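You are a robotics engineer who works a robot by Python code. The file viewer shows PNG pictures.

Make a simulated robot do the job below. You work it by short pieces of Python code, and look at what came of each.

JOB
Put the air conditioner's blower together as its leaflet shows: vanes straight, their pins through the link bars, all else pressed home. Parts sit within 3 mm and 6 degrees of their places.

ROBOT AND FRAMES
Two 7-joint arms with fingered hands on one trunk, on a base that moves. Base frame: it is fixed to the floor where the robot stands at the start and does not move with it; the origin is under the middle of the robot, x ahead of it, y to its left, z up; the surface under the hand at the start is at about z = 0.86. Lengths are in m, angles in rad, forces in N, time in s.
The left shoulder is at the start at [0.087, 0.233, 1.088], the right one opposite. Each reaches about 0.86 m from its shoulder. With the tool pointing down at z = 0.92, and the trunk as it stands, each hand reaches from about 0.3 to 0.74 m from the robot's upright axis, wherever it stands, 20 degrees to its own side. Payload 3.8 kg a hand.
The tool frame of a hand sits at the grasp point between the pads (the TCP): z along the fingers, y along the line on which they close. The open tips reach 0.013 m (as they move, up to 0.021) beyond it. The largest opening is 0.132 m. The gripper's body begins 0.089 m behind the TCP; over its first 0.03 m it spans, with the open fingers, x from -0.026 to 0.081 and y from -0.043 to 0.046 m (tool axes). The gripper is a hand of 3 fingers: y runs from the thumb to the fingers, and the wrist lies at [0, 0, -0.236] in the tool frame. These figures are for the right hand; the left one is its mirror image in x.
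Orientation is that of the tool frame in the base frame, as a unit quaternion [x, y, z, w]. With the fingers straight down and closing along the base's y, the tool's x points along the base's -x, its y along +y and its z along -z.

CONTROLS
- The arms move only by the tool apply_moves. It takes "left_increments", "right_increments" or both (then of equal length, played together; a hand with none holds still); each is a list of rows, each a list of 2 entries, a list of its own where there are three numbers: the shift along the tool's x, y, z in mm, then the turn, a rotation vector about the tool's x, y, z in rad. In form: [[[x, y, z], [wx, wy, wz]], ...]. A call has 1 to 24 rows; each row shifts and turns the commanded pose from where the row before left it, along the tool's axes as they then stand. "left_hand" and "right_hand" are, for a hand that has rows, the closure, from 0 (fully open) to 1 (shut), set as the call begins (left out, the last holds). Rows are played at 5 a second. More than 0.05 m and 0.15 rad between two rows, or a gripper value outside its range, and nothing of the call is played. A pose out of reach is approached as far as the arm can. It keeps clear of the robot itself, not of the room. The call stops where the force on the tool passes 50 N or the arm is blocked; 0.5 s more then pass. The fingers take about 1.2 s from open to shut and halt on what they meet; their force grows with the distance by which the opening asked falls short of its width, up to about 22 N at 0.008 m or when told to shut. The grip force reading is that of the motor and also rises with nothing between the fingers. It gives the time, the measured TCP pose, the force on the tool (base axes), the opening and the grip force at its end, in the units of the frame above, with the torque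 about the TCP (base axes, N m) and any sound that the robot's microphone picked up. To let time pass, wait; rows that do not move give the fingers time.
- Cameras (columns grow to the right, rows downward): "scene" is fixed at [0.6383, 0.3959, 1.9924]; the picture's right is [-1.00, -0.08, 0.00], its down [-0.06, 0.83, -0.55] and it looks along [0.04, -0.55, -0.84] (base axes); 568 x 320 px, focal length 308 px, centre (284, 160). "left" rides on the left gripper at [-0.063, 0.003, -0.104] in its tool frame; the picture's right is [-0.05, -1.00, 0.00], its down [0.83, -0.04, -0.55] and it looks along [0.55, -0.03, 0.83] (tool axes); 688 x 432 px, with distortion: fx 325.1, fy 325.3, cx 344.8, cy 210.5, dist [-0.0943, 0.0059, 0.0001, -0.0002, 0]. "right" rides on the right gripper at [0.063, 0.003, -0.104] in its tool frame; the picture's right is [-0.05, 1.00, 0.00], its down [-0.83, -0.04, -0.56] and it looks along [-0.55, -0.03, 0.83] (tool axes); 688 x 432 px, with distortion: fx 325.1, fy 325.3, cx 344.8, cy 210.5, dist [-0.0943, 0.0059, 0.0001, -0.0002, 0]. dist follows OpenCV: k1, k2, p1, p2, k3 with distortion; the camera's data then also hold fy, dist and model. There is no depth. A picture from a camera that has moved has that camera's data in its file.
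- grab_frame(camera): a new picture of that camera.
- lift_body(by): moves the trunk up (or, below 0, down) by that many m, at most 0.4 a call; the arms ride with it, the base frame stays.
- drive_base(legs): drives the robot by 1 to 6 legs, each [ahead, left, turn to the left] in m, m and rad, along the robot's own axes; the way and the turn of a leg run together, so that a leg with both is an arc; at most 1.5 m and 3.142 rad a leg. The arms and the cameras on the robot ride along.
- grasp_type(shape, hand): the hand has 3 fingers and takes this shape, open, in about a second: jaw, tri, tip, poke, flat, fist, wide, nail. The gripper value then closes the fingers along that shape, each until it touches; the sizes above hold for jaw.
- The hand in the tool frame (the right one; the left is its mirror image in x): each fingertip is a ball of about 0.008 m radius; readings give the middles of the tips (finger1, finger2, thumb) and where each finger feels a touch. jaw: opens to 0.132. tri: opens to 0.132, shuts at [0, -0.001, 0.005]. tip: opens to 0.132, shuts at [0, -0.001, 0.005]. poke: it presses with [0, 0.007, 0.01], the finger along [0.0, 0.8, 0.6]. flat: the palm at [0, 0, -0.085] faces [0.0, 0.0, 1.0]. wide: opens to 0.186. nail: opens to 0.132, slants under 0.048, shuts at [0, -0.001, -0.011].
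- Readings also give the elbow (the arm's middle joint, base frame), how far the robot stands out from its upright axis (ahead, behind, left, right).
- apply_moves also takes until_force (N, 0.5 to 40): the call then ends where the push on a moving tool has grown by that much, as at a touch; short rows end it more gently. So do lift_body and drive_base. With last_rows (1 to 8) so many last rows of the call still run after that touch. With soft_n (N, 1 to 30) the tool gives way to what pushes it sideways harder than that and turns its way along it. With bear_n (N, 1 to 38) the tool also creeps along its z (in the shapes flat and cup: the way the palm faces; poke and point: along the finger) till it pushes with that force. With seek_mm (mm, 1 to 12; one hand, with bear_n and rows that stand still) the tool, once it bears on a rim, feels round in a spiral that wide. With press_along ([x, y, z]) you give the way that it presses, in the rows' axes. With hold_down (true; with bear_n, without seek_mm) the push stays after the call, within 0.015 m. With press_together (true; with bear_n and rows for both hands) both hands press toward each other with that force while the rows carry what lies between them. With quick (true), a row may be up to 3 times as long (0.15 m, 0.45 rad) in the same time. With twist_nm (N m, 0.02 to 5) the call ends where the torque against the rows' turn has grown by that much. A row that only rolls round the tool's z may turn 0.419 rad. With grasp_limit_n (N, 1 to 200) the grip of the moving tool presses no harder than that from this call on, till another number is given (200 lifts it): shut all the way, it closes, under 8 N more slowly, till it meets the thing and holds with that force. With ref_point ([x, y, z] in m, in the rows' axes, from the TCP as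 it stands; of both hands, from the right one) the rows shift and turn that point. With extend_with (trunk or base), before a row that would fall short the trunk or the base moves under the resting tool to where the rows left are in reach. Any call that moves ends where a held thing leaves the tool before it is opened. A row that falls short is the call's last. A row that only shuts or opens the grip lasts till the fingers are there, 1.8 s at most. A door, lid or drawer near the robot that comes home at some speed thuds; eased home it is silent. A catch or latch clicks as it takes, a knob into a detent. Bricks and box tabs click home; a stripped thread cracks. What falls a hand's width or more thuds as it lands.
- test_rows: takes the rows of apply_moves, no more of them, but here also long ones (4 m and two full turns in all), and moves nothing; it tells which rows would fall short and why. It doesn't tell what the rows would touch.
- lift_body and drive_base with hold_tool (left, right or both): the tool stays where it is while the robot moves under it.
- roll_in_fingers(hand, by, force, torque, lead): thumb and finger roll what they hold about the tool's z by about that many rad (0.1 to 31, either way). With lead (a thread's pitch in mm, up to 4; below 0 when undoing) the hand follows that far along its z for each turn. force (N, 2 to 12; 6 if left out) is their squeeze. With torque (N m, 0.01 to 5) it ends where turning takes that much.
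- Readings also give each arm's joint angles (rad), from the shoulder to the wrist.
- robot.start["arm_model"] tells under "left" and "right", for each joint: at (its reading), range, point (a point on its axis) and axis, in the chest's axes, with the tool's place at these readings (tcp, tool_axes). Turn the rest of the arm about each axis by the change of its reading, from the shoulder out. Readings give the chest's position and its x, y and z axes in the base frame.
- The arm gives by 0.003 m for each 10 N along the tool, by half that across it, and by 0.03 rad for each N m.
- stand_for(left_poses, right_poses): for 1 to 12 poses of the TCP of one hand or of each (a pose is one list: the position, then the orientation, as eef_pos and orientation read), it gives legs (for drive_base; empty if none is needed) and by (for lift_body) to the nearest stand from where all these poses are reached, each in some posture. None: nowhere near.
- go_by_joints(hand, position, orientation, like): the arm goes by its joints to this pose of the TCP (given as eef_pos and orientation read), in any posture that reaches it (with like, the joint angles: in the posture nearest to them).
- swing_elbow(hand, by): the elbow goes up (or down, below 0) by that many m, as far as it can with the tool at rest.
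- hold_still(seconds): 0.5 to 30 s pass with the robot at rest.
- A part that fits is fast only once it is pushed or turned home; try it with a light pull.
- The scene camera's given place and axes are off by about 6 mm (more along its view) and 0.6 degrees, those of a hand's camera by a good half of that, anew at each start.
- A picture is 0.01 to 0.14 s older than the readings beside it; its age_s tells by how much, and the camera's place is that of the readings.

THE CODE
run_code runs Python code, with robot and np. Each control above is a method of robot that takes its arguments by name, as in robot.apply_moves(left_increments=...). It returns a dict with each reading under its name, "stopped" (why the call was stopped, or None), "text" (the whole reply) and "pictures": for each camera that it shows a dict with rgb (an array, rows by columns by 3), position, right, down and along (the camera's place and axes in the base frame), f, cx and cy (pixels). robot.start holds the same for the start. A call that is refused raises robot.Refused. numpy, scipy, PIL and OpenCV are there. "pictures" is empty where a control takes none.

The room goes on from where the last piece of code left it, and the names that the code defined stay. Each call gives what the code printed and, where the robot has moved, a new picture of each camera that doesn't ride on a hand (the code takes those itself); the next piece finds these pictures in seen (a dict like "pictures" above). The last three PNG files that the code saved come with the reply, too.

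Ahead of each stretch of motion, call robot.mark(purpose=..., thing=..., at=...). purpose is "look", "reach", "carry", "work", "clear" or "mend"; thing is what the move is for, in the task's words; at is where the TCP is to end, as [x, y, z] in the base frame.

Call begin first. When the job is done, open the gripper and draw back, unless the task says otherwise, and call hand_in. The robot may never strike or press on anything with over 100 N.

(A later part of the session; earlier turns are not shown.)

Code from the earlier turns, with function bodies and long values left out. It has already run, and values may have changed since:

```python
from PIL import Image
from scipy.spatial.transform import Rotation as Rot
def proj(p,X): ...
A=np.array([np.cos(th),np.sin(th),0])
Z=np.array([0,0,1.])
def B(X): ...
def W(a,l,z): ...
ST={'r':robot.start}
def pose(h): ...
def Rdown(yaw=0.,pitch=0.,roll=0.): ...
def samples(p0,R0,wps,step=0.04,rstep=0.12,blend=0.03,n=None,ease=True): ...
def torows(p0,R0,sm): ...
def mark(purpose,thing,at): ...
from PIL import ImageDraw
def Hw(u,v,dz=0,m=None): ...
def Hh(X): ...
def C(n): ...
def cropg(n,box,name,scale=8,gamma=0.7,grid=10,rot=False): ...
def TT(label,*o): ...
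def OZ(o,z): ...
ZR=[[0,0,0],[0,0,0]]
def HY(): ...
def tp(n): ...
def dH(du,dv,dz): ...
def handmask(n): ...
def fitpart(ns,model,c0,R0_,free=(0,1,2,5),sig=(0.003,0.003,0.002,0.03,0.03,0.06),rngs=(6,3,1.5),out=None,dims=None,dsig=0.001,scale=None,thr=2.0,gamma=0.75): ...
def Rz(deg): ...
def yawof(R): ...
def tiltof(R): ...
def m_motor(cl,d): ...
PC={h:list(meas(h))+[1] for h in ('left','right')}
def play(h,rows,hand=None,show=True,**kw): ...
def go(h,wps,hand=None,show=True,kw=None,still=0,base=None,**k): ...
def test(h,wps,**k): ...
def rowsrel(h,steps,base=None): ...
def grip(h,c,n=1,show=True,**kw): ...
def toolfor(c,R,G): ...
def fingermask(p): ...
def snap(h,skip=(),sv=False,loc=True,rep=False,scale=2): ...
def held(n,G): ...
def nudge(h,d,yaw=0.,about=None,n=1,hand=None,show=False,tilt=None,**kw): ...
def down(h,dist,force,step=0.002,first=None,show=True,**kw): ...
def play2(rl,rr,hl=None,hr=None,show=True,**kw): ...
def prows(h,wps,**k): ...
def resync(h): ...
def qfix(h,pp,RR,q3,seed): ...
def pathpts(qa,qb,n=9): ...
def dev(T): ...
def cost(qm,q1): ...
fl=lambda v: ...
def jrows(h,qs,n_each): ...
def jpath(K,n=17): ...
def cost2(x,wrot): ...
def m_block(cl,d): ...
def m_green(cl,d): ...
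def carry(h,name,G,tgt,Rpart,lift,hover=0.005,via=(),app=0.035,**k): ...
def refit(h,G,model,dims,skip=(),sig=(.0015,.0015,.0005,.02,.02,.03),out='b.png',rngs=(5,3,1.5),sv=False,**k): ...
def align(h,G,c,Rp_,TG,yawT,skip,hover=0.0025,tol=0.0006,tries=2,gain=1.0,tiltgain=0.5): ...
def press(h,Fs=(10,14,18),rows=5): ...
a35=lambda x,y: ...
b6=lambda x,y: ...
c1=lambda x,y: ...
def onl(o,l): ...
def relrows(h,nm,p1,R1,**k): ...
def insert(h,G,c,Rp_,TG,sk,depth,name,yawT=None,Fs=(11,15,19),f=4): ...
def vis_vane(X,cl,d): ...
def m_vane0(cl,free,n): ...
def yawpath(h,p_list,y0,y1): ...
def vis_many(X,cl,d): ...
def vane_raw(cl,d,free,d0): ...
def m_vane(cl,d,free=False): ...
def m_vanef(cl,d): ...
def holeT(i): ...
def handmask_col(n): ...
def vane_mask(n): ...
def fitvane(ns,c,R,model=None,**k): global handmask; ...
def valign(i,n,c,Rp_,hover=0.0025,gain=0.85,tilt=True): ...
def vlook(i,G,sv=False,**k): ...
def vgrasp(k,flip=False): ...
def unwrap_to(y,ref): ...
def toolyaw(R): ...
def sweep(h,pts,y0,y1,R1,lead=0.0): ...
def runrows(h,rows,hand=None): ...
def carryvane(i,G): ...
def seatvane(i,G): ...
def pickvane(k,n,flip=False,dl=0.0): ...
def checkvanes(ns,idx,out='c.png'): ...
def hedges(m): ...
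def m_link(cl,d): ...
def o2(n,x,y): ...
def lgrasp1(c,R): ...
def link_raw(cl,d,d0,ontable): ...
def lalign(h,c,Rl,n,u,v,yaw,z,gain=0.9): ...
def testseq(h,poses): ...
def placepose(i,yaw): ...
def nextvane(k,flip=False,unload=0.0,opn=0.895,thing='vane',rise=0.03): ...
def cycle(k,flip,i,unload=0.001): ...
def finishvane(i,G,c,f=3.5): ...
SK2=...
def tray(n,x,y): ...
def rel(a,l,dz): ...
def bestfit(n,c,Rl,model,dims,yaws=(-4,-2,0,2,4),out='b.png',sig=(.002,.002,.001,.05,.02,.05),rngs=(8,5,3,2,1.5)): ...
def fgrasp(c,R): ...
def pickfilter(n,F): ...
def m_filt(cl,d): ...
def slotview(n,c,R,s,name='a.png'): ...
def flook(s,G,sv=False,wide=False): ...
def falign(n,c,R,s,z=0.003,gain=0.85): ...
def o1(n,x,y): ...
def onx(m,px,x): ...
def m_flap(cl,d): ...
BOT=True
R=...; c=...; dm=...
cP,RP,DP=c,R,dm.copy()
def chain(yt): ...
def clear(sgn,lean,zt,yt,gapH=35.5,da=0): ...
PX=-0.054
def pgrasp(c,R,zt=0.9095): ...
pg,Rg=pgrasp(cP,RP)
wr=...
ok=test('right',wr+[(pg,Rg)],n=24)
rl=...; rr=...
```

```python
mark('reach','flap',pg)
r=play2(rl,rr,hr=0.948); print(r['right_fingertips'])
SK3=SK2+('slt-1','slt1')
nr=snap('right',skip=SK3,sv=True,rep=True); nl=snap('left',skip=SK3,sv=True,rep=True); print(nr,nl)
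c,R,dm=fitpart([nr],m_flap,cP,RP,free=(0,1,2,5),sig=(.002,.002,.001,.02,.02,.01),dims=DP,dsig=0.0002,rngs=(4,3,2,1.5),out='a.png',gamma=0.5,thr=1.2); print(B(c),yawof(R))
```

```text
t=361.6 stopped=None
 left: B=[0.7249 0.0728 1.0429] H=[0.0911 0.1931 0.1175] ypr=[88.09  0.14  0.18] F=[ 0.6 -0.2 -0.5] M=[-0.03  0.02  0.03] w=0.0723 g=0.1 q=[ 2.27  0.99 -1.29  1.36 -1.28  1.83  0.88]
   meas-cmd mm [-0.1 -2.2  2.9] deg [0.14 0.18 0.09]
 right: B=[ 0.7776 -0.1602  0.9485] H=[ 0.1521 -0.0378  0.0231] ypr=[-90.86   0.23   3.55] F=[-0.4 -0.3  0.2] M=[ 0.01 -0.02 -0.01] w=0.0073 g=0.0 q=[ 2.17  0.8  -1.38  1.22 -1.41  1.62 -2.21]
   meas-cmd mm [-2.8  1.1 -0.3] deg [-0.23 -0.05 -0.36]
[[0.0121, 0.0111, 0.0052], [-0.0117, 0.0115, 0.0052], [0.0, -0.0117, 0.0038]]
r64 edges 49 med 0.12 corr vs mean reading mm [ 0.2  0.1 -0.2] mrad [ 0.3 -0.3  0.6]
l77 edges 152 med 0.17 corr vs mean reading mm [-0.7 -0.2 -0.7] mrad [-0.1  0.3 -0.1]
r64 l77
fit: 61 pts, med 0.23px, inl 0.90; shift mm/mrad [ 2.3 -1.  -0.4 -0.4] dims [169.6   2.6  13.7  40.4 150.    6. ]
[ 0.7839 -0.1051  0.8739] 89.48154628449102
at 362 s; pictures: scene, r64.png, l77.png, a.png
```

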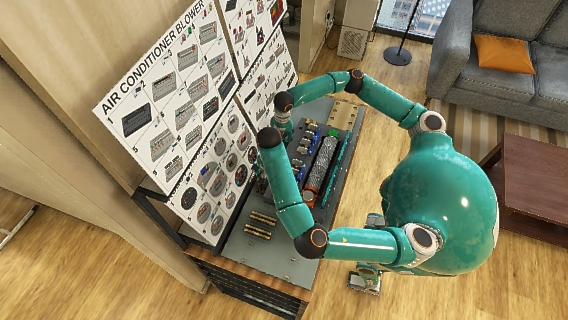

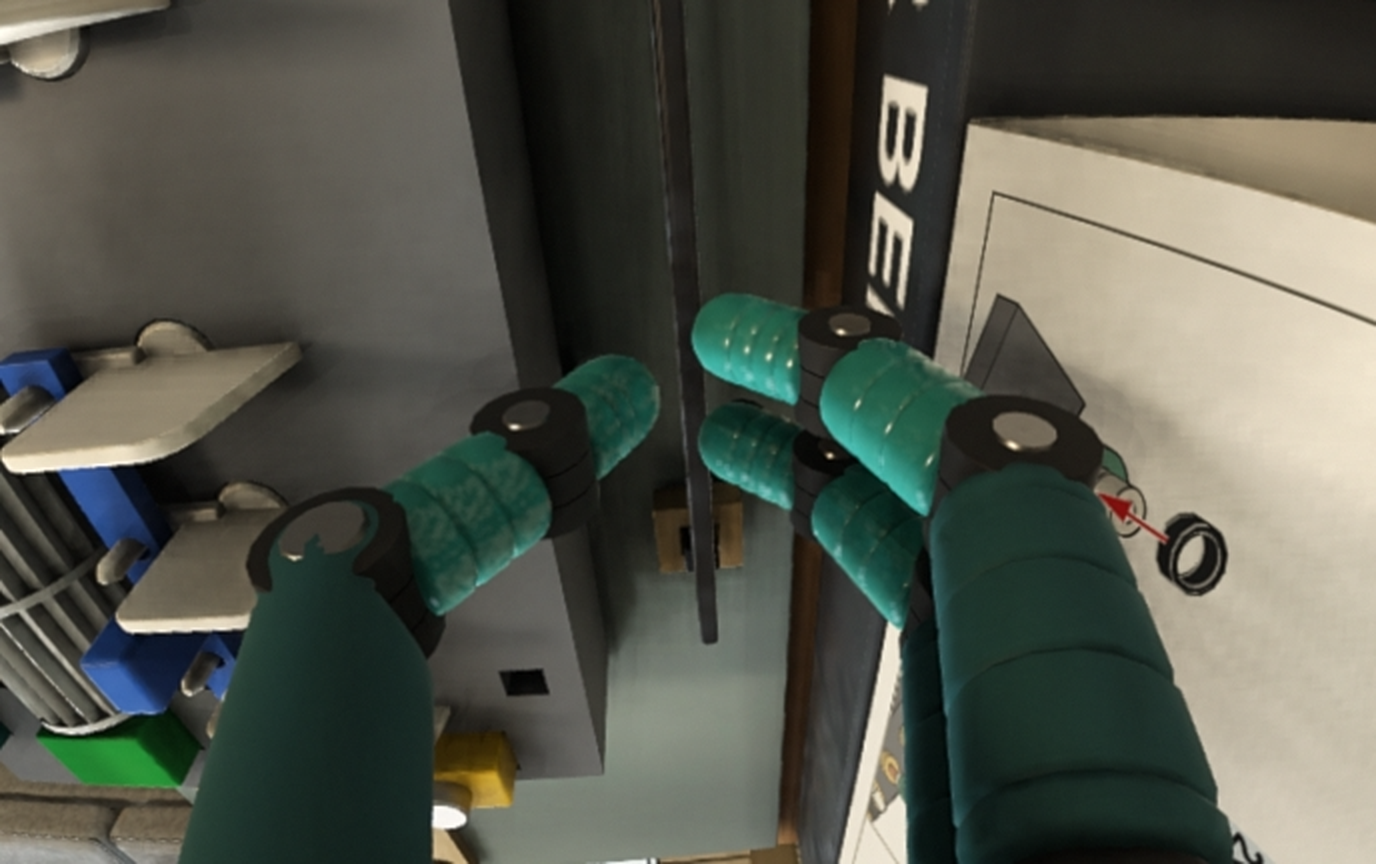

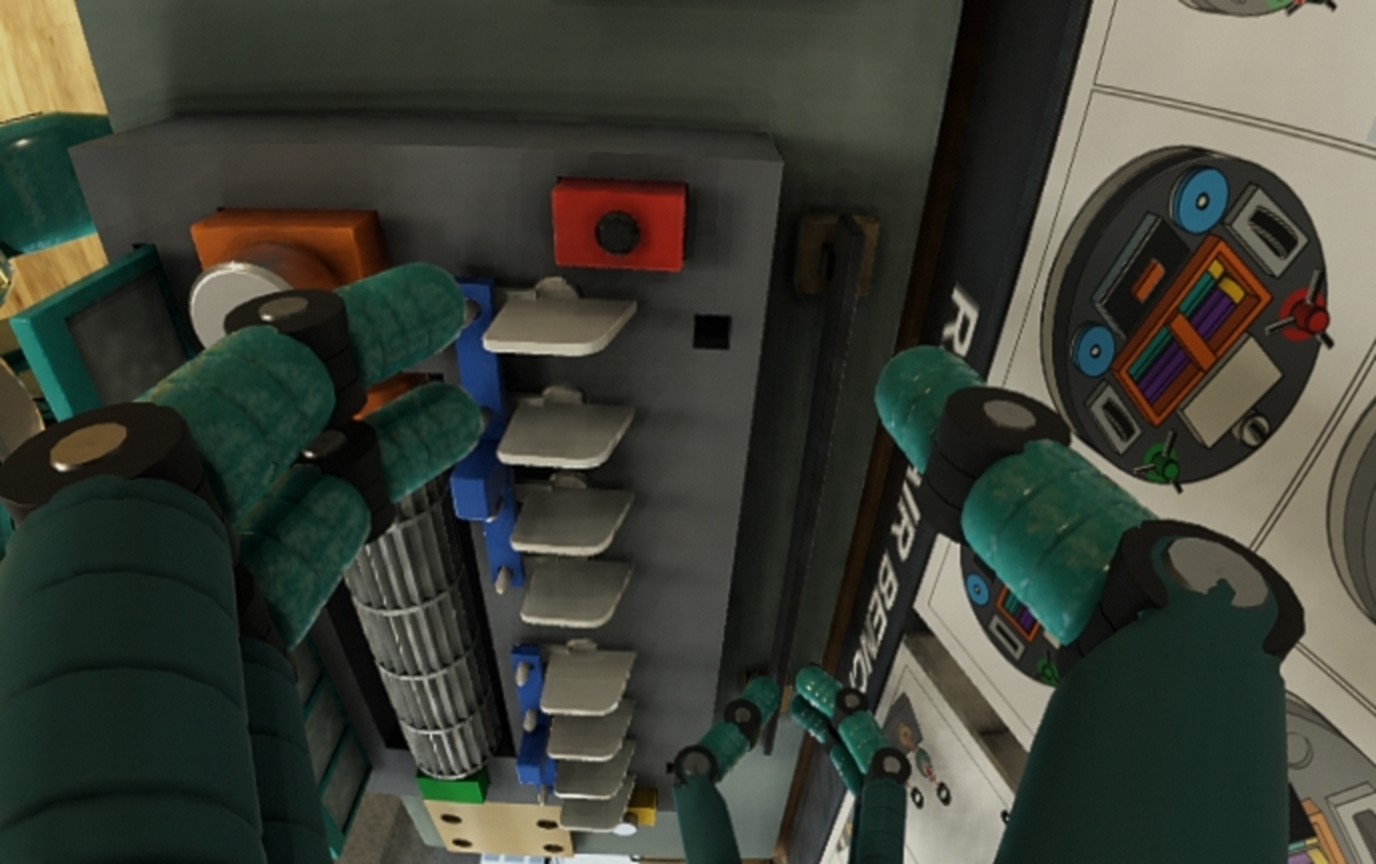

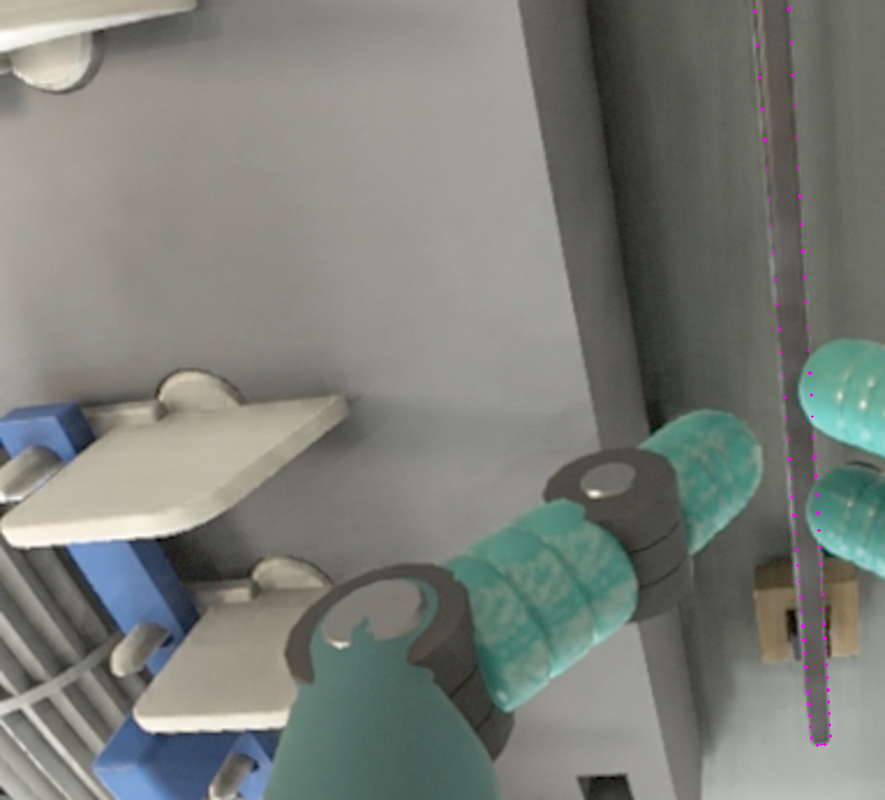

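```python
DP[1]=0.0025
c,R,dm=fitpart(['r64','l77','r37','l54','r35'],m_flap,c,R,free=(0,1,2,5),sig=(.002,.002,.001,.02,.02,.01),dims=DP,dsig=np.array([.0003,.00005,.0007,.0007,.00001,.00001]),rngs=(3,2,1.5),out=None,thr=1.2); print(B(c),yawof(R),'z',c[2]+dm[2],c[2]+dm[3])
cP,RP,DP=c,R,dm.copy(); DP[0]=0.17
c,R,_=fitpart(['r64'],m_flap,cP,RP,free=(1,5),sig=(.002,.002,.001,.02,.02,.005),dims=DP,dsig=0.00002,rngs=(3,2,1.5),out=None,thr=1.2); print(B(c),yawof(R))
pg,Rg=pgrasp(c,R); t,Rt=tp('r64')
r=play('right',relrows('right','r64',pg+[0,0,0.014],Rg,n=4),show=True)
def pcheck(sv=False):
    n=snap('right',skip=SK3,sv=sv); c,R,_=fitpart([n],m_flap,cP,RP,free=(1,5),sig=(.002,.002,.001,.02,.02,.005),dims=DP,dsig=0.00002,rngs=(4,3,2,1.5),out=None,thr=1.2)
    pg,Rg=pgrasp(c,R); t,Rt=tp(n); print(n,'flap',B(c),round(yawof(R),2),'err (bench mm)',np.round(B(pg-t)*1000,1)); return n,pg-t
n,e=pcheck(True)
```

```text
fit: 365 pts, med 0.27px, inl 0.83; shift mm/mrad [-1.7  0.1 -0.4  0.8] dims [169.4   2.5  14.1  39.8 150.    6. ]
[ 0.7837 -0.1067  0.8734] 89.52533500730735 z 0.8875344673556547 0.9132465765658633
fit: 64 pts, med 0.28px, inl 0.80; shift mm/mrad [-0.3 -1.8] dims [170.    2.5  14.1  39.8 150.    6. ]
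[ 0.784  -0.1067  0.8734] 89.41992906727393
t=362.8 stopped=None
 right: B=[ 0.7838 -0.1605  0.9285] H=[ 0.1583 -0.0379  0.0031] ypr=[-90.19   0.18   3.46] F=[-0.3  0.6  0.3] M=[ 0.01 -0.01 -0.03] w=0.0073 g=0.0 q=[ 2.14  0.79 -1.39  1.22 -1.43  1.59 -2.23]
   meas-cmd mm [-0.4  0.2 -0.2] deg [-0.13  0.05  0.15]
fit: 60 pts, med 0.20px, inl 0.73; shift mm/mrad [-0.2 -0.7] dims [170.    2.5  14.1  39.8 150.    6. ]
r65 flap [ 0.7839 -0.1067  0.8734] 89.49 err (bench mm) [  0.2   0.8 -13.7]
at 363 s; pictures: scene, r65.png
```

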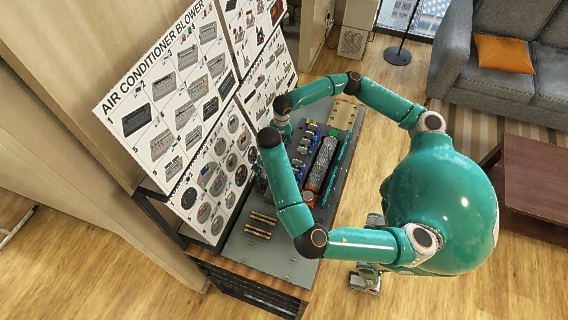

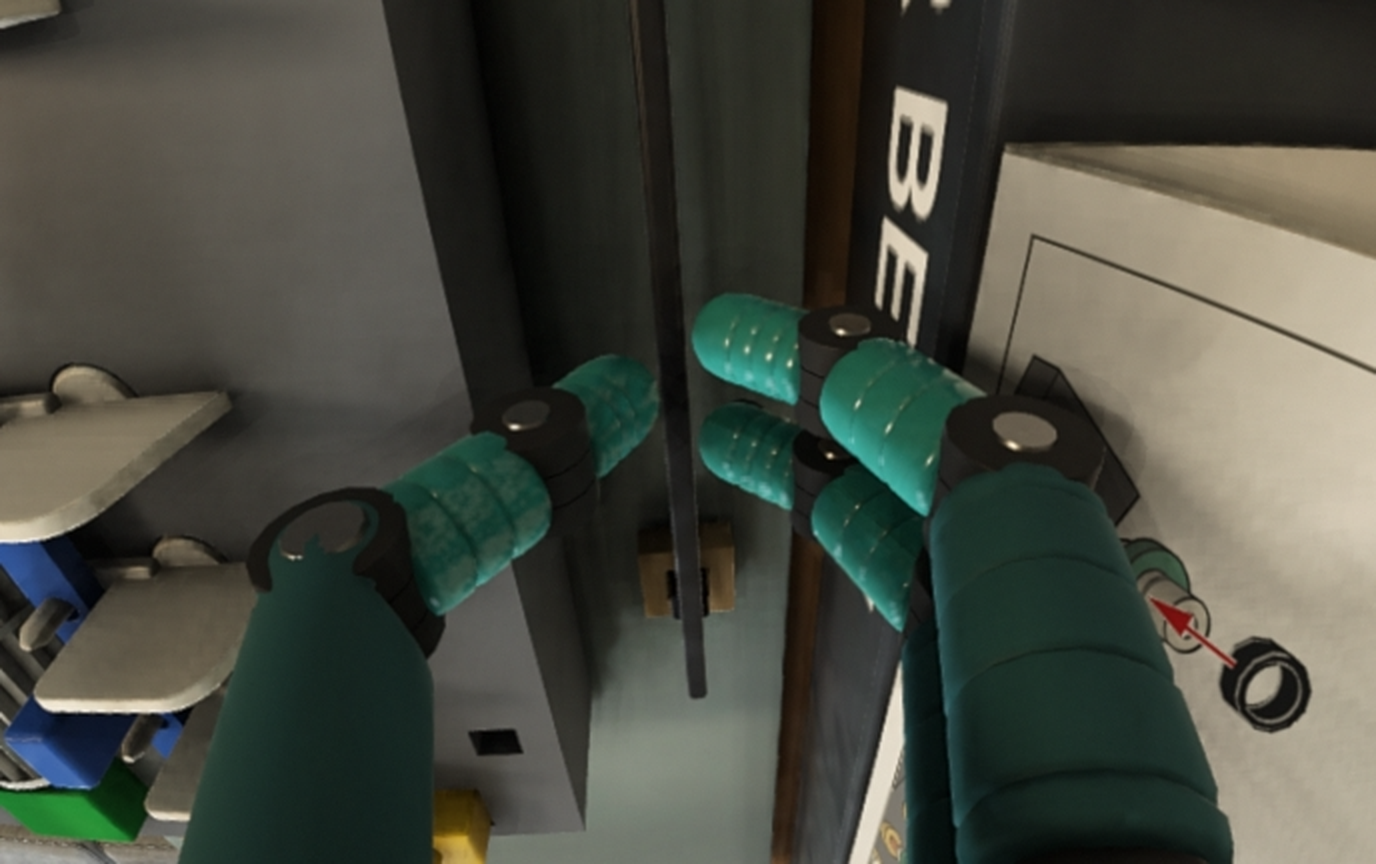

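```python
r=down('right',0.0142,3,step=0.003); print(r['right_fingertips'])
n,e=pcheck(False); nl=snap('left',skip=SK3); cropg(nl,[320,320,470,432],'a.png',scale=8,gamma=0.7)
```

```text
t=364.2 stopped=None
 right: B=[ 0.7837 -0.1599  0.9148] H=[ 0.1582 -0.0373 -0.0106] ypr=[-90.19   0.18   3.46] F=[0.  0.6 0.6] M=[-0.02 -0.01  0.01] w=0.0073 g=0.2 q=[ 2.12  0.78 -1.39  1.23 -1.45  1.57 -2.22]
   meas-cmd mm [-0.4  0.8  0.3] deg [-0.13  0.05  0.15]
[[0.0121, 0.0111, 0.0052], [-0.0117, 0.0115, 0.0052], [0.0, -0.0117, 0.0038]]
fit: 58 pts, med 0.22px, inl 0.83; shift mm/mrad [-0.8 -0.3] dims [170.    2.5  14.1  39.8 150.    6. ]
r66 flap [ 0.7845 -0.1067  0.8734] 89.51 err (bench mm) [ 0.4 -0.5 -0.9]
at 364 s; pictures: scene, a.png
```

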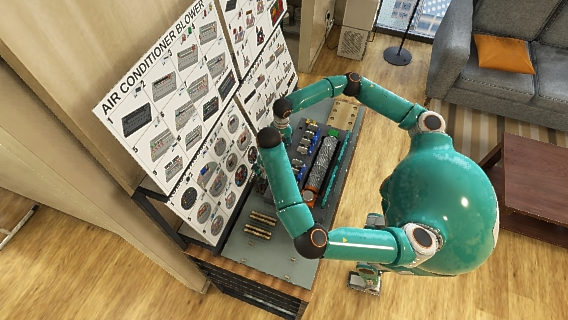

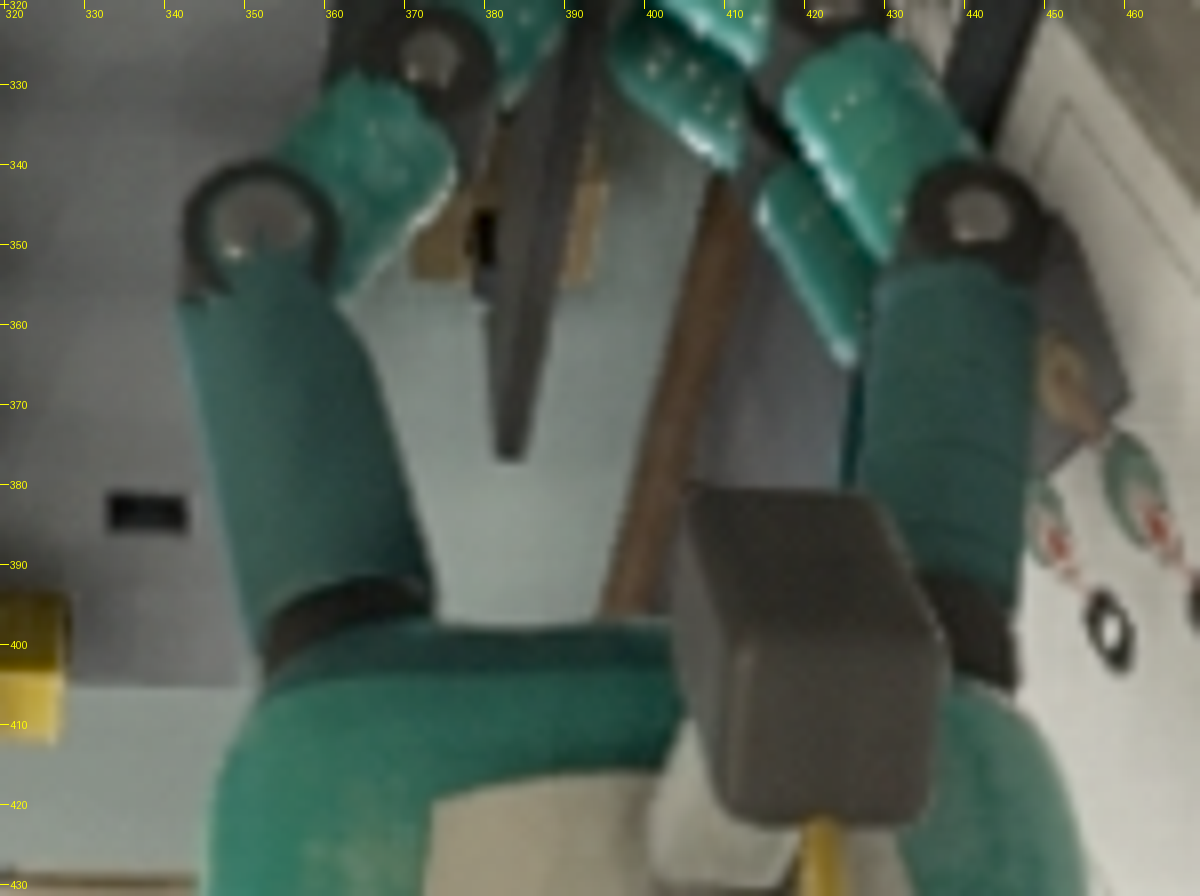

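```python
r=play('right',rowsrel('right',[np.array([0,0,-0.0022])+0.0003*A]),show=False); print(B(pose('right')[0]),r['right_ft_force'],r.get('right_touch'))
r=play('right',[ZR]*3,1.0,show=True,grasp_limit_n=200); print(r['right_fingertips'])
nr=snap('right',skip=SK3,sv=True,rep=True); nl=snap('left',skip=SK3)
c,R,_=fitpart([nr,nl],m_flap,cP,RP,free=(0,1,2,3,5),sig=(.001,.002,.0005,.03,.02,.005),dims=DP,dsig=0.00002,rngs=(4,3,2,1.5),out=None,thr=1.2); print(B(c),yawof(R),tiltof(R))
t,Rt=tp(nr); G=(Rt.inv().apply(c-t),Rt.inv()*R); print(G[0],B(t))
cropg(nl,[380,90,460,170],'a.png',scale=10,gamma=0.45)
```

```text
[ 0.7837 -0.1581  0.9139] [-0.2, -0.8, 1.2] None
t=365.9 stopped=None
 right: B=[ 0.7839 -0.1584  0.9134] H=[ 0.1584 -0.0358 -0.012 ] ypr=[-90.28   0.17   3.46] F=[-0.4 -0.   0.3] M=[ 0.01 -0.02  0.03] w=0.0032 g=22.0 q=[ 2.12  0.78 -1.39  1.23 -1.45  1.56 -2.22]
   meas-cmd mm [-0.5  2.3  1.1] deg [-0.13  0.05  0.06]
 left_mean force: [0.03, 0.31, 0.05] | right_mean force: [0.01, 0.31, 0.2] | right_touch: [[0.012, 0.0039, 0.0047], [-0.0106, 0.0028, 0.0049], [-0.0003, -0.0027, 0.0041]]
[[0.0122, 0.0077, 0.0051], [-0.0119, 0.0084, 0.0048], [0.0009, -0.0094, 0.0031]]
r67 edges 38 med 0.06 corr vs mean reading mm [ 0.4 -0.1 -0. ] mrad [-0.1  0.   0.1]
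fit: 170 pts, med 0.17px, inl 0.94; shift mm/mrad [-1.2  0.2 -0.5  5.7  0.6] dims [170.    2.5  14.1  39.8 150.    6. ]
[ 0.7835 -0.108   0.873 ] 89.55827453098969 [0.0026 0.3264]
[ 0.0516 -0.0025  0.039 ] [ 0.7833 -0.1594  0.9122]
at 366 s; pictures: scene, r67.png, a.png
```

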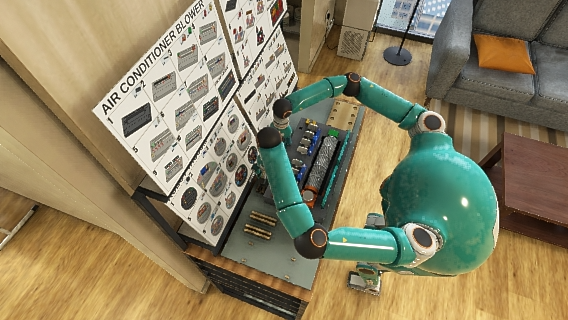

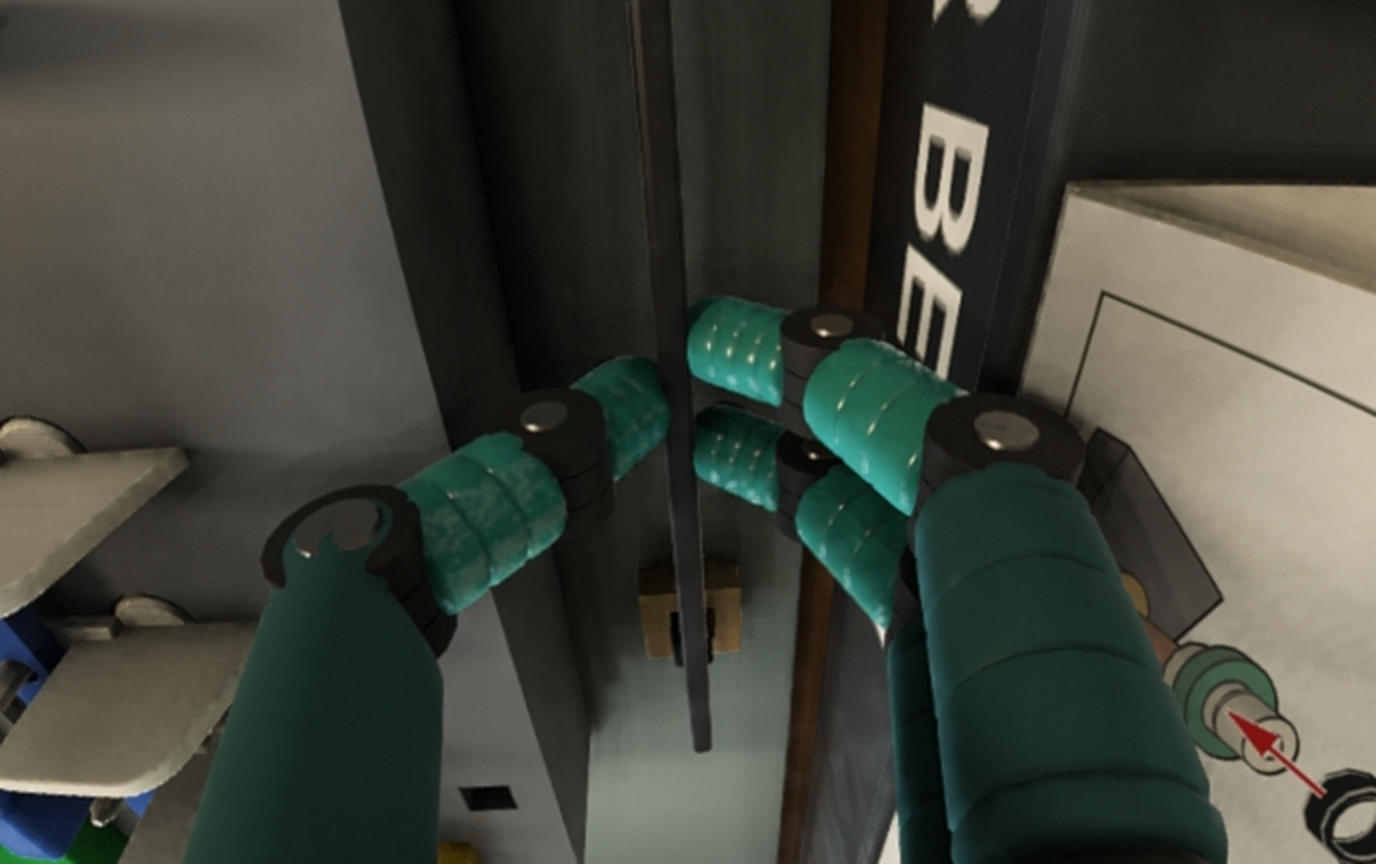

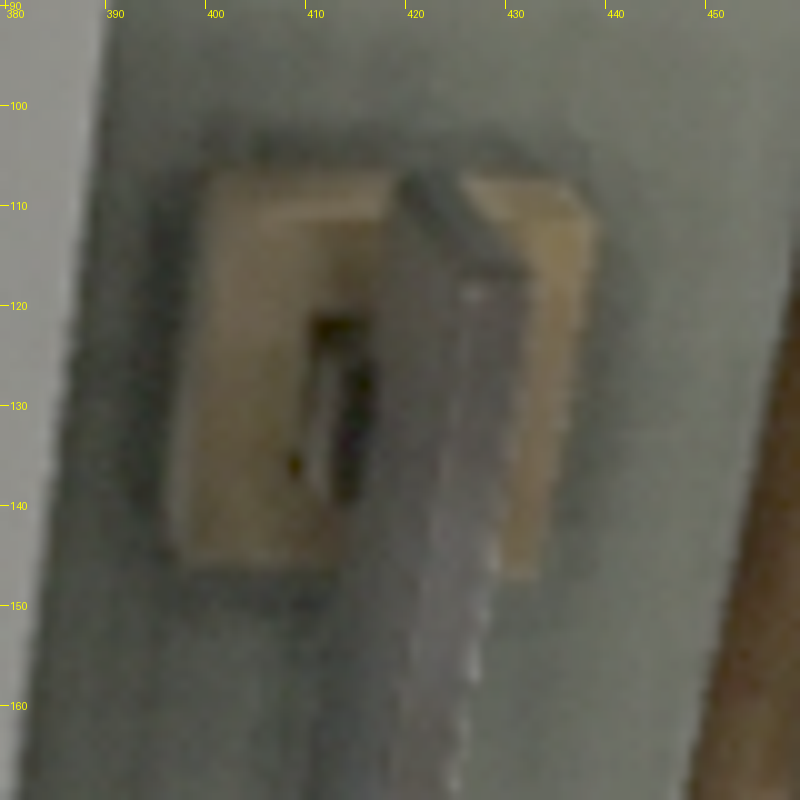

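```python
TP=Hw(0.1021,0,0); RPt=Rz(HY()+90)
pt,Rt=toolfor(TP+[0,0,0.011],RPt,G); p0,R0=PC['right'][:2]; t,Rm=tp(nr); off=(p0-t)*0.5
top=np.r_[p0[:2],pt[2]+0.012]
wr=[(top,R0),(pt+off+[0,0,0.011],Rt),(pt+off,Rt)]
if test('right',wr+[(pt-[0,0,0.026],Rt)],n=14):
    mark('carry','flap',pt-[0,0,0.025])
    sm=[(p0+[0,0,z],R0) for z in (0.003,0.009,0.018)]+samples(p0+[0,0,0.018],R0,wr,n=9,blend=0.012,step=0.03)
    r=runrows('right',torows(p0,R0,sm)); print(r['right_fingertips'])
    SK4=SK3+('flp-1','flp1')
    nr=snap('right',skip=SK4,sv=True,rep=True); nl=snap('left',skip=SK4,sv=True,rep=True); print(nr,nl)
    c,R=held(nr,G)
    c,R,_=fitpart([nr,nl],m_flap,c,R,free=(0,1,2,3,4,5),sig=(.001,.002,.001,.05,.02,.02),dims=DP,dsig=0.00002,rngs=(8,6,4,3,2,1.5),out='a.png',thr=1.2,gamma=0.5); print(Hh(c),yawof(R)-HY(),tiltof(R))
```

```text
14 rows: every row is in reach
t=368.7 stopped=None
 right: B=[ 0.7265 -0.1719  0.9754] H=[ 0.1014 -0.0514  0.05  ] ypr=[-92.01   0.23   3.81] F=[ 0.1 -0.2 -0.5] M=[-0.03  0.01 -0.01] w=0.0032 g=22.1 q=[ 2.19  0.93 -1.34  1.5  -1.38  1.65 -2.04]
   meas-cmd mm [-1.2  0.7 -0.3] deg [-0.07  0.05 -0.11]
 right_touch: [[0.0115, 0.003, 0.004], [-0.0103, 0.0032, 0.0038], [-0.0001, -0.0034, 0.0035]]
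[[0.0122, 0.0077, 0.0051], [-0.0119, 0.0084, 0.0048], [0.0009, -0.0094, 0.0031]]
r68 edges 54 med 0.14 corr vs mean reading mm [ 0.4  0.1 -0.3] mrad [ 0.2 -0.4  0.4]
l80 edges 136 med 0.18 corr vs mean reading mm [-0.7 -0.1 -0.7] mrad [ 0.2  0.1 -0.1]
r68 l80
fit: 155 pts, med 0.20px, inl 0.88; shift mm/mrad [  0.9  -0.3   0.5  11.9  23.8 -11. ] dims [170.    2.5  14.1  39.8 150.    6. ]
[0.1019 0.0006 0.0109] 89.33005483536655 [-1.3525  0.7618]
at 369 s; pictures: scene, r68.png, l80.png, a.png
```

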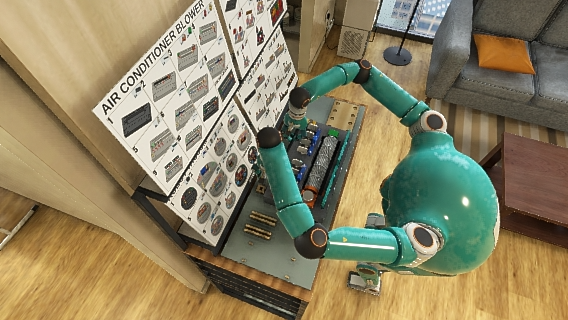

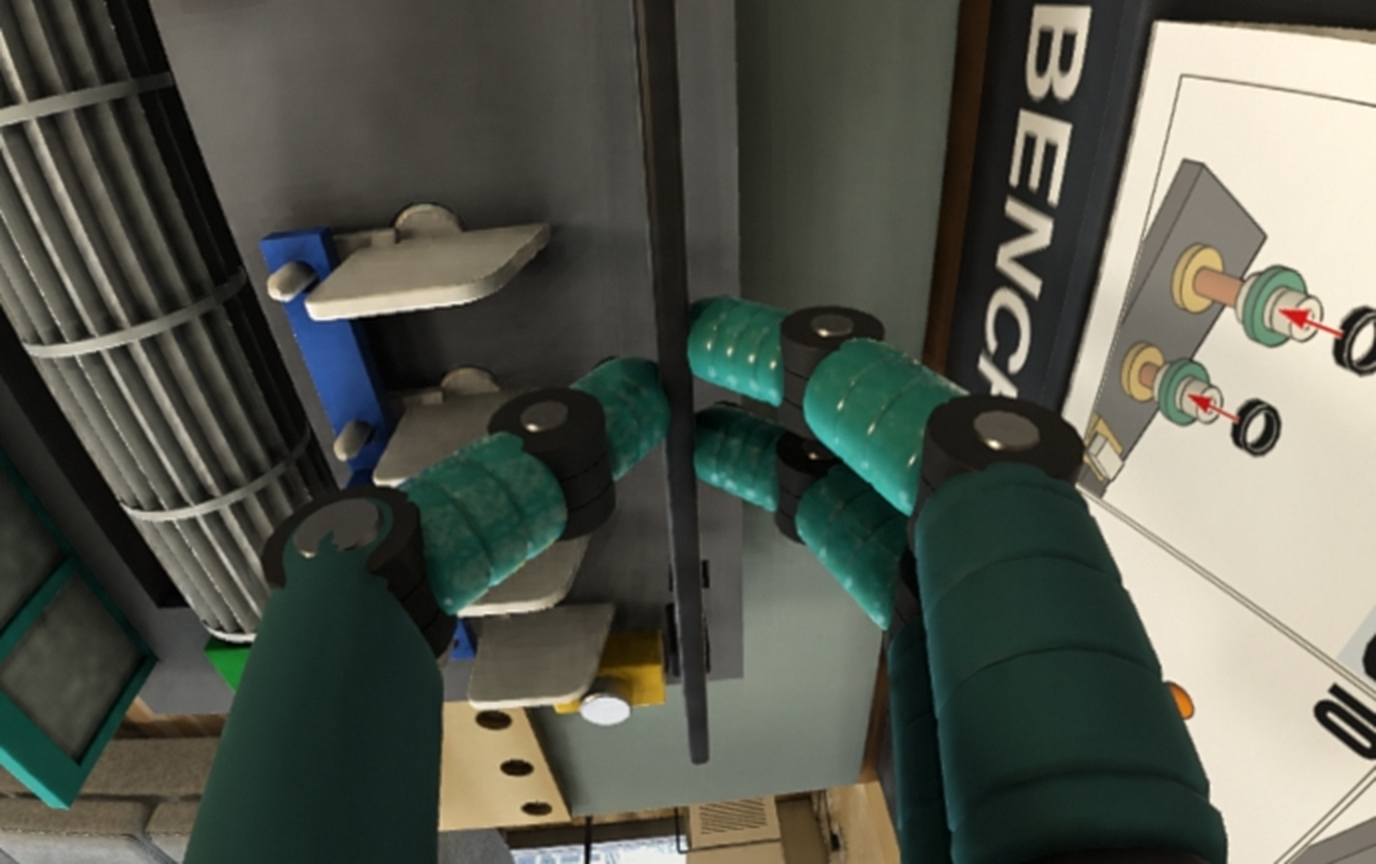

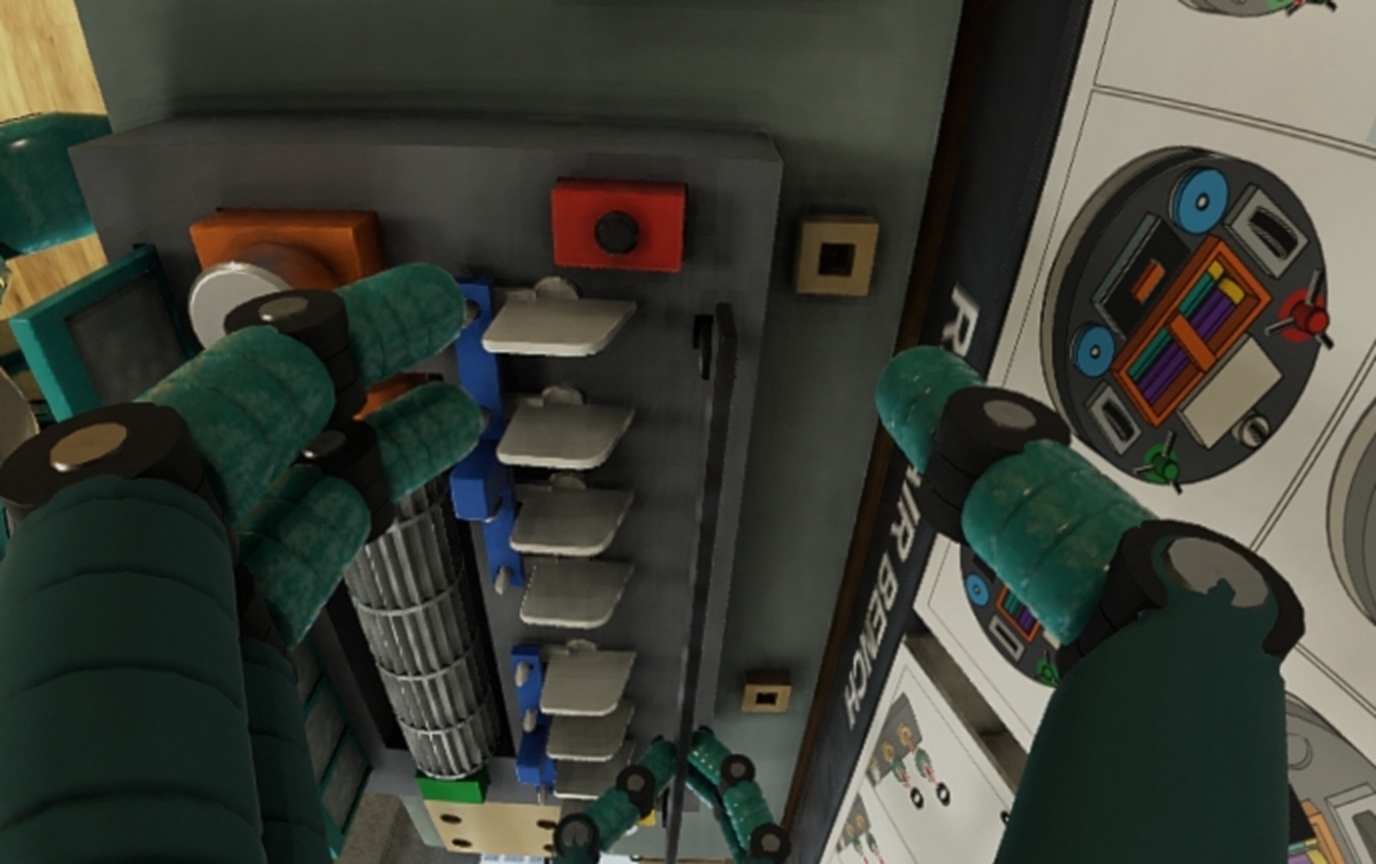

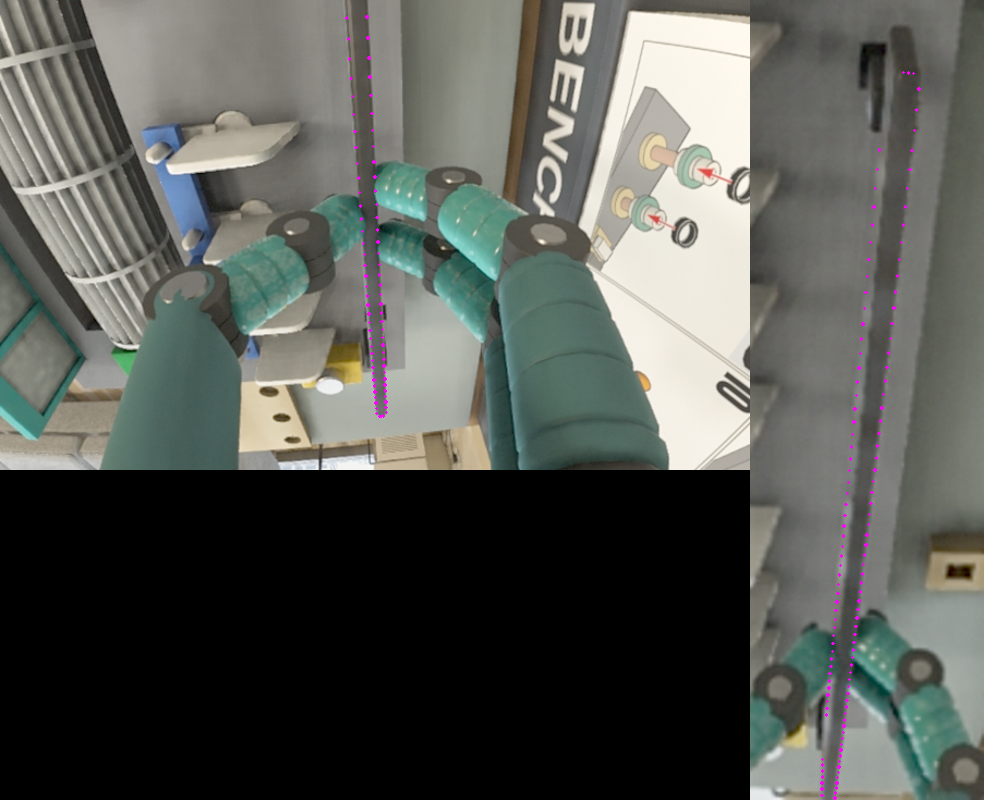

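```python
def pegview(nr,nl,c,R,zt=0.017):
    ims=[]
    for n,s in ((nr,-1),(nl,1)):
        X=[c+R.apply([s*0.15+i*0.006,j*0.006,z]) for i in (-1,1) for j in (-1,1) for z in (0,zt)]
        Hs=[Hw(0.1021+j*0.0066,s*0.1502+i*0.0066,0) for i in (-1,1) for j in (-1,1)]
        uv=proj(C(n),np.array(X+Hs)); m=uv.mean(0); box=[int(m[0]-25),int(m[1]-42),int(m[0]+25),int(m[1]+38)]; sc=11
        cropg(n,box,'tmp_.jpg',scale=sc,gamma=0.45); im=Image.open('tmp_.jpg').copy(); d=ImageDraw.Draw(im)
        for k,u in enumerate(uv):
            x,y=(u[0]+.5-box[0])*sc,(u[1]+.5-box[1])*sc; d.ellipse([x-3,y-3,x+3,y+3],fill=(255,255,0) if k>=8 else (255,0,255) if k%2==0 else (0,255,255))
        ims.append(im)
    I=Image.new('RGB',(ims[0].width*2,ims[0].height)); I.paste(ims[0],(0,0)); I.paste(ims[1],(ims[0].width,0)); I.save('a.png')
    print('pegs R,L',[np.round((Hh(c+R.apply([s*0.15,0,0]))-[0.1021,s*0.1502,0])*1000,1) for s in (-1,1)])
pegview(nr,nl,c,R)
```

```text
pegs R,L [array([-2. ,  0.8, 14.5]), array([1.5, 0.3, 7.3])]
at 369 s; pictures: a.png
```

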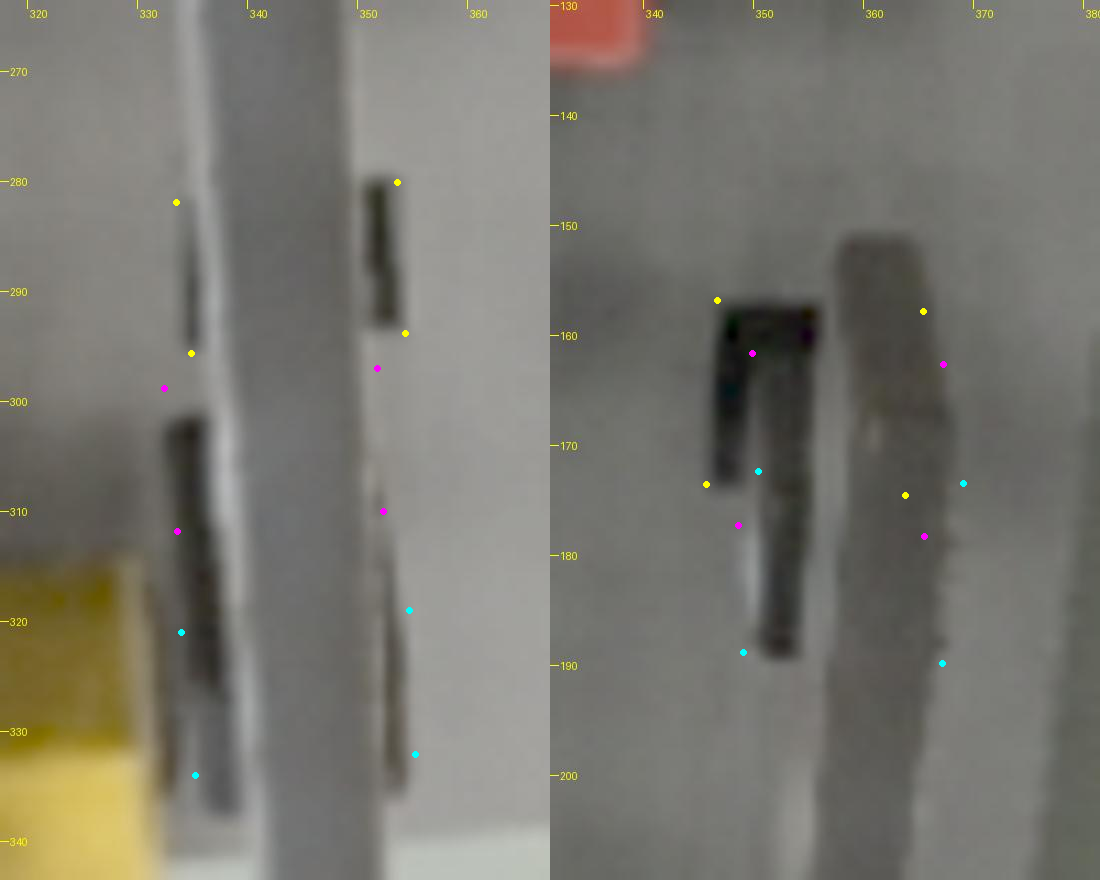

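```python
def palign(nr,c,R,z,gain=0.9):
    e=np.array([0.1021,0,z])-Hh(c); ey=HY()+90-yawof(R); tl=-tiltof(R)*[0.95,0.5]; tl[np.abs(tl)<[0.2,0.3]]=0
    nudge('right',dH(*e)*[gain,gain,0.9],yaw=ey*0.95 if abs(ey)>0.08 else 0,about=c-tp(nr)[0],tilt=tl,n=2)
def plook(G,view=True):
    nr=snap('right',skip=SK4); nl=snap('left',skip=SK4); c,R=held(nr,G)
    c,R,_=fitpart([nr,nl],m_flap,c,R,free=(0,1,2,3,4,5),sig=(.0005,.001,.0005,.01,.01,.01),dims=DP,dsig=0.00002,rngs=(4,3,2,1.5),out=None,thr=1.2)
    t,Rt=tp(nr); print(nr,nl,np.round((Hh(c)-[0.1021,0,0])*1000,1),'yaw',round(yawof(R)-HY()-90,2),'tilt',np.round(tiltof(R),2))
    if view: pegview(nr,nl,c,R)
    return nr,nl,c,R,(Rt.inv().apply(c-t),Rt.inv()*R)
t,Rt=tp(nr); G=(Rt.inv().apply(c-t),Rt.inv()*R)
palign(nr,c,R,0.002)
nr,nl,c,R,G=plook(G); print(ST['r']['right_ft_force'])
```

```text
code35:35: RuntimeWarning: invalid value encountered in cast
  k=np.clip(np.round(uv).astype(int),0,[Ww-1,Hh_-1]); ok&=~mask[k[:,1],k[:,0]]
fit: 174 pts, med 0.16px, inl 0.89; shift mm/mrad [ 0.3  0.2 -0.   3.8  2.2 -0.2] dims [170.    2.5  14.1  39.8 150.    6. ]
r69 l81 [ 0.6 -0.1  2.8] yaw -0.1 tilt [-0.39  0.86]
pegs R,L [array([0.4, 0.1, 3.9]), array([ 0.9, -0.4,  1.7])]
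[0.0, -0.8, -0.7]
at 369 s; pictures: scene, a.png
```

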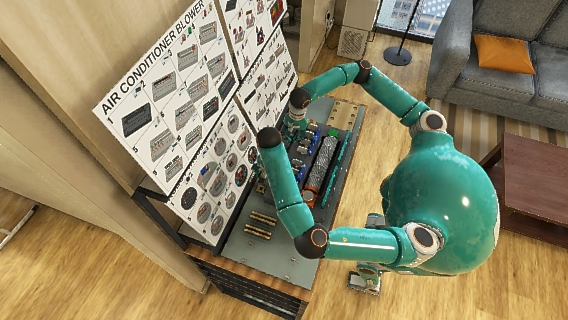

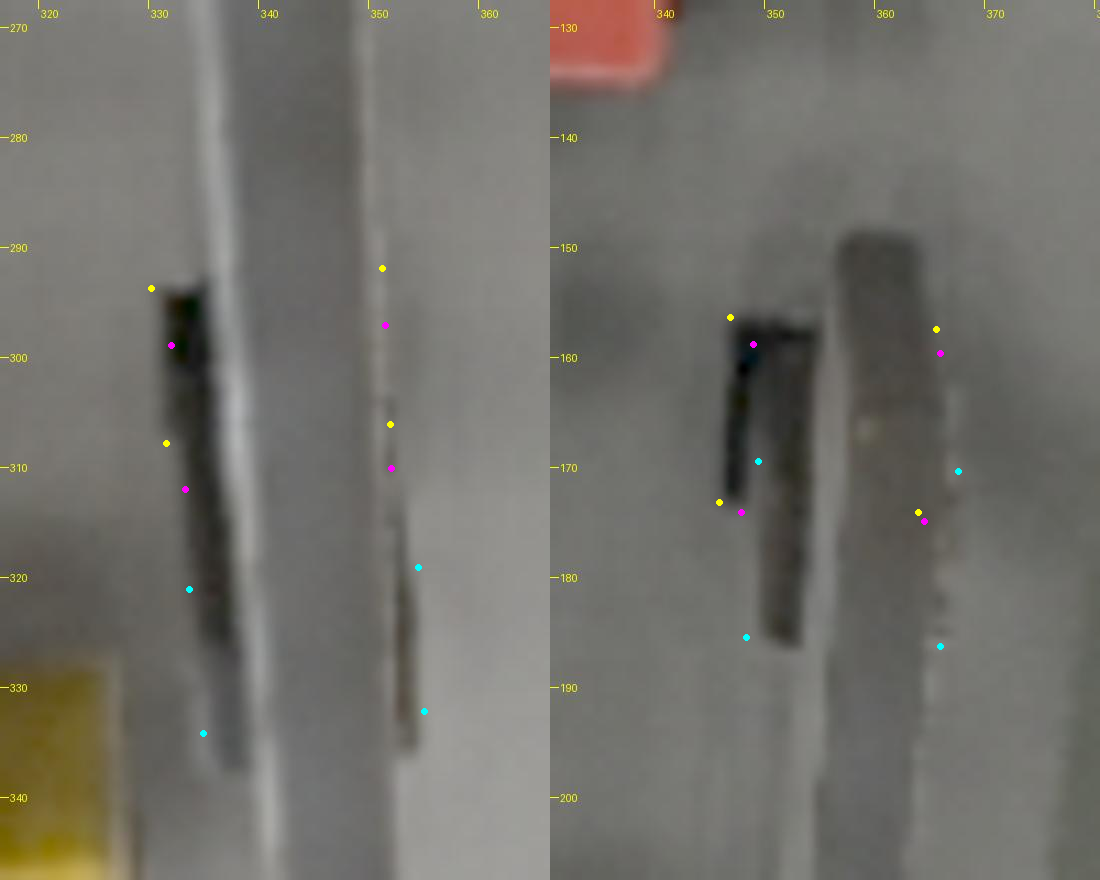

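```python
p0,R0=PC['right'][:2]; t,Rt=tp(nr); dR=Rot.from_rotvec(np.radians(0.09*Z+0.3*A)); ab=c-t
p1=p0+dH(-0.0006,0.0001,-0.0005)+ab-dR.apply(ab); R1=dR*R0
sm=[(p1,R1)]+[(p1-[0,0,0.0025*k],R1) for k in range(1,8)]
r=play('right',torows(p0,R0,sm),until_force=3)
nr,nl,c,R,G2=plook(G)
```

```text
t=371.5 stopped=stopped in row 8 (right hand): the force on the tool changed by as much as was asked; the commanded pose now lies on the row's line, as far along as the tool got
 right: B=[ 0.7266 -0.1727  0.9546] H=[ 0.1016 -0.0522  0.0292] ypr=[-91.46  -1.54   4.28] F=[0.8 1.6 0. ] M=[-0.01 -0.   -0.01] w=0.0033 g=21.9 q=[ 2.13  0.95 -1.33  1.54 -1.4   1.59 -2.04]
   meas-cmd mm [-0.7  1.1  6.5] deg [ 0.12 -0.1  -0.27]
 right_touch: [[0.0115, 0.0027, 0.0045], [-0.0105, 0.0027, 0.0036], [0.0003, -0.0026, 0.0021]] | heard: snap | stopped in row 8 (right hand): the force on the tool changed by as much as was asked; the commanded pose now lies on the row's line, as far along as the tool got
fit: 186 pts, med 0.31px, inl 0.88; shift mm/mrad [ 0.1 -0.6  0.1  1.4 -2.8 -2.2] dims [170.    2.5  14.1  39.8 150.    6. ]
r70 l82 [-0.1  1.2 -8.7] yaw -0.29 tilt [0.39 0.59]
pegs R,L [array([-0.8,  1.4, -9.6]), array([ 0.7,  1. , -7.8])]
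at 371 s; pictures: scene, a.png
```

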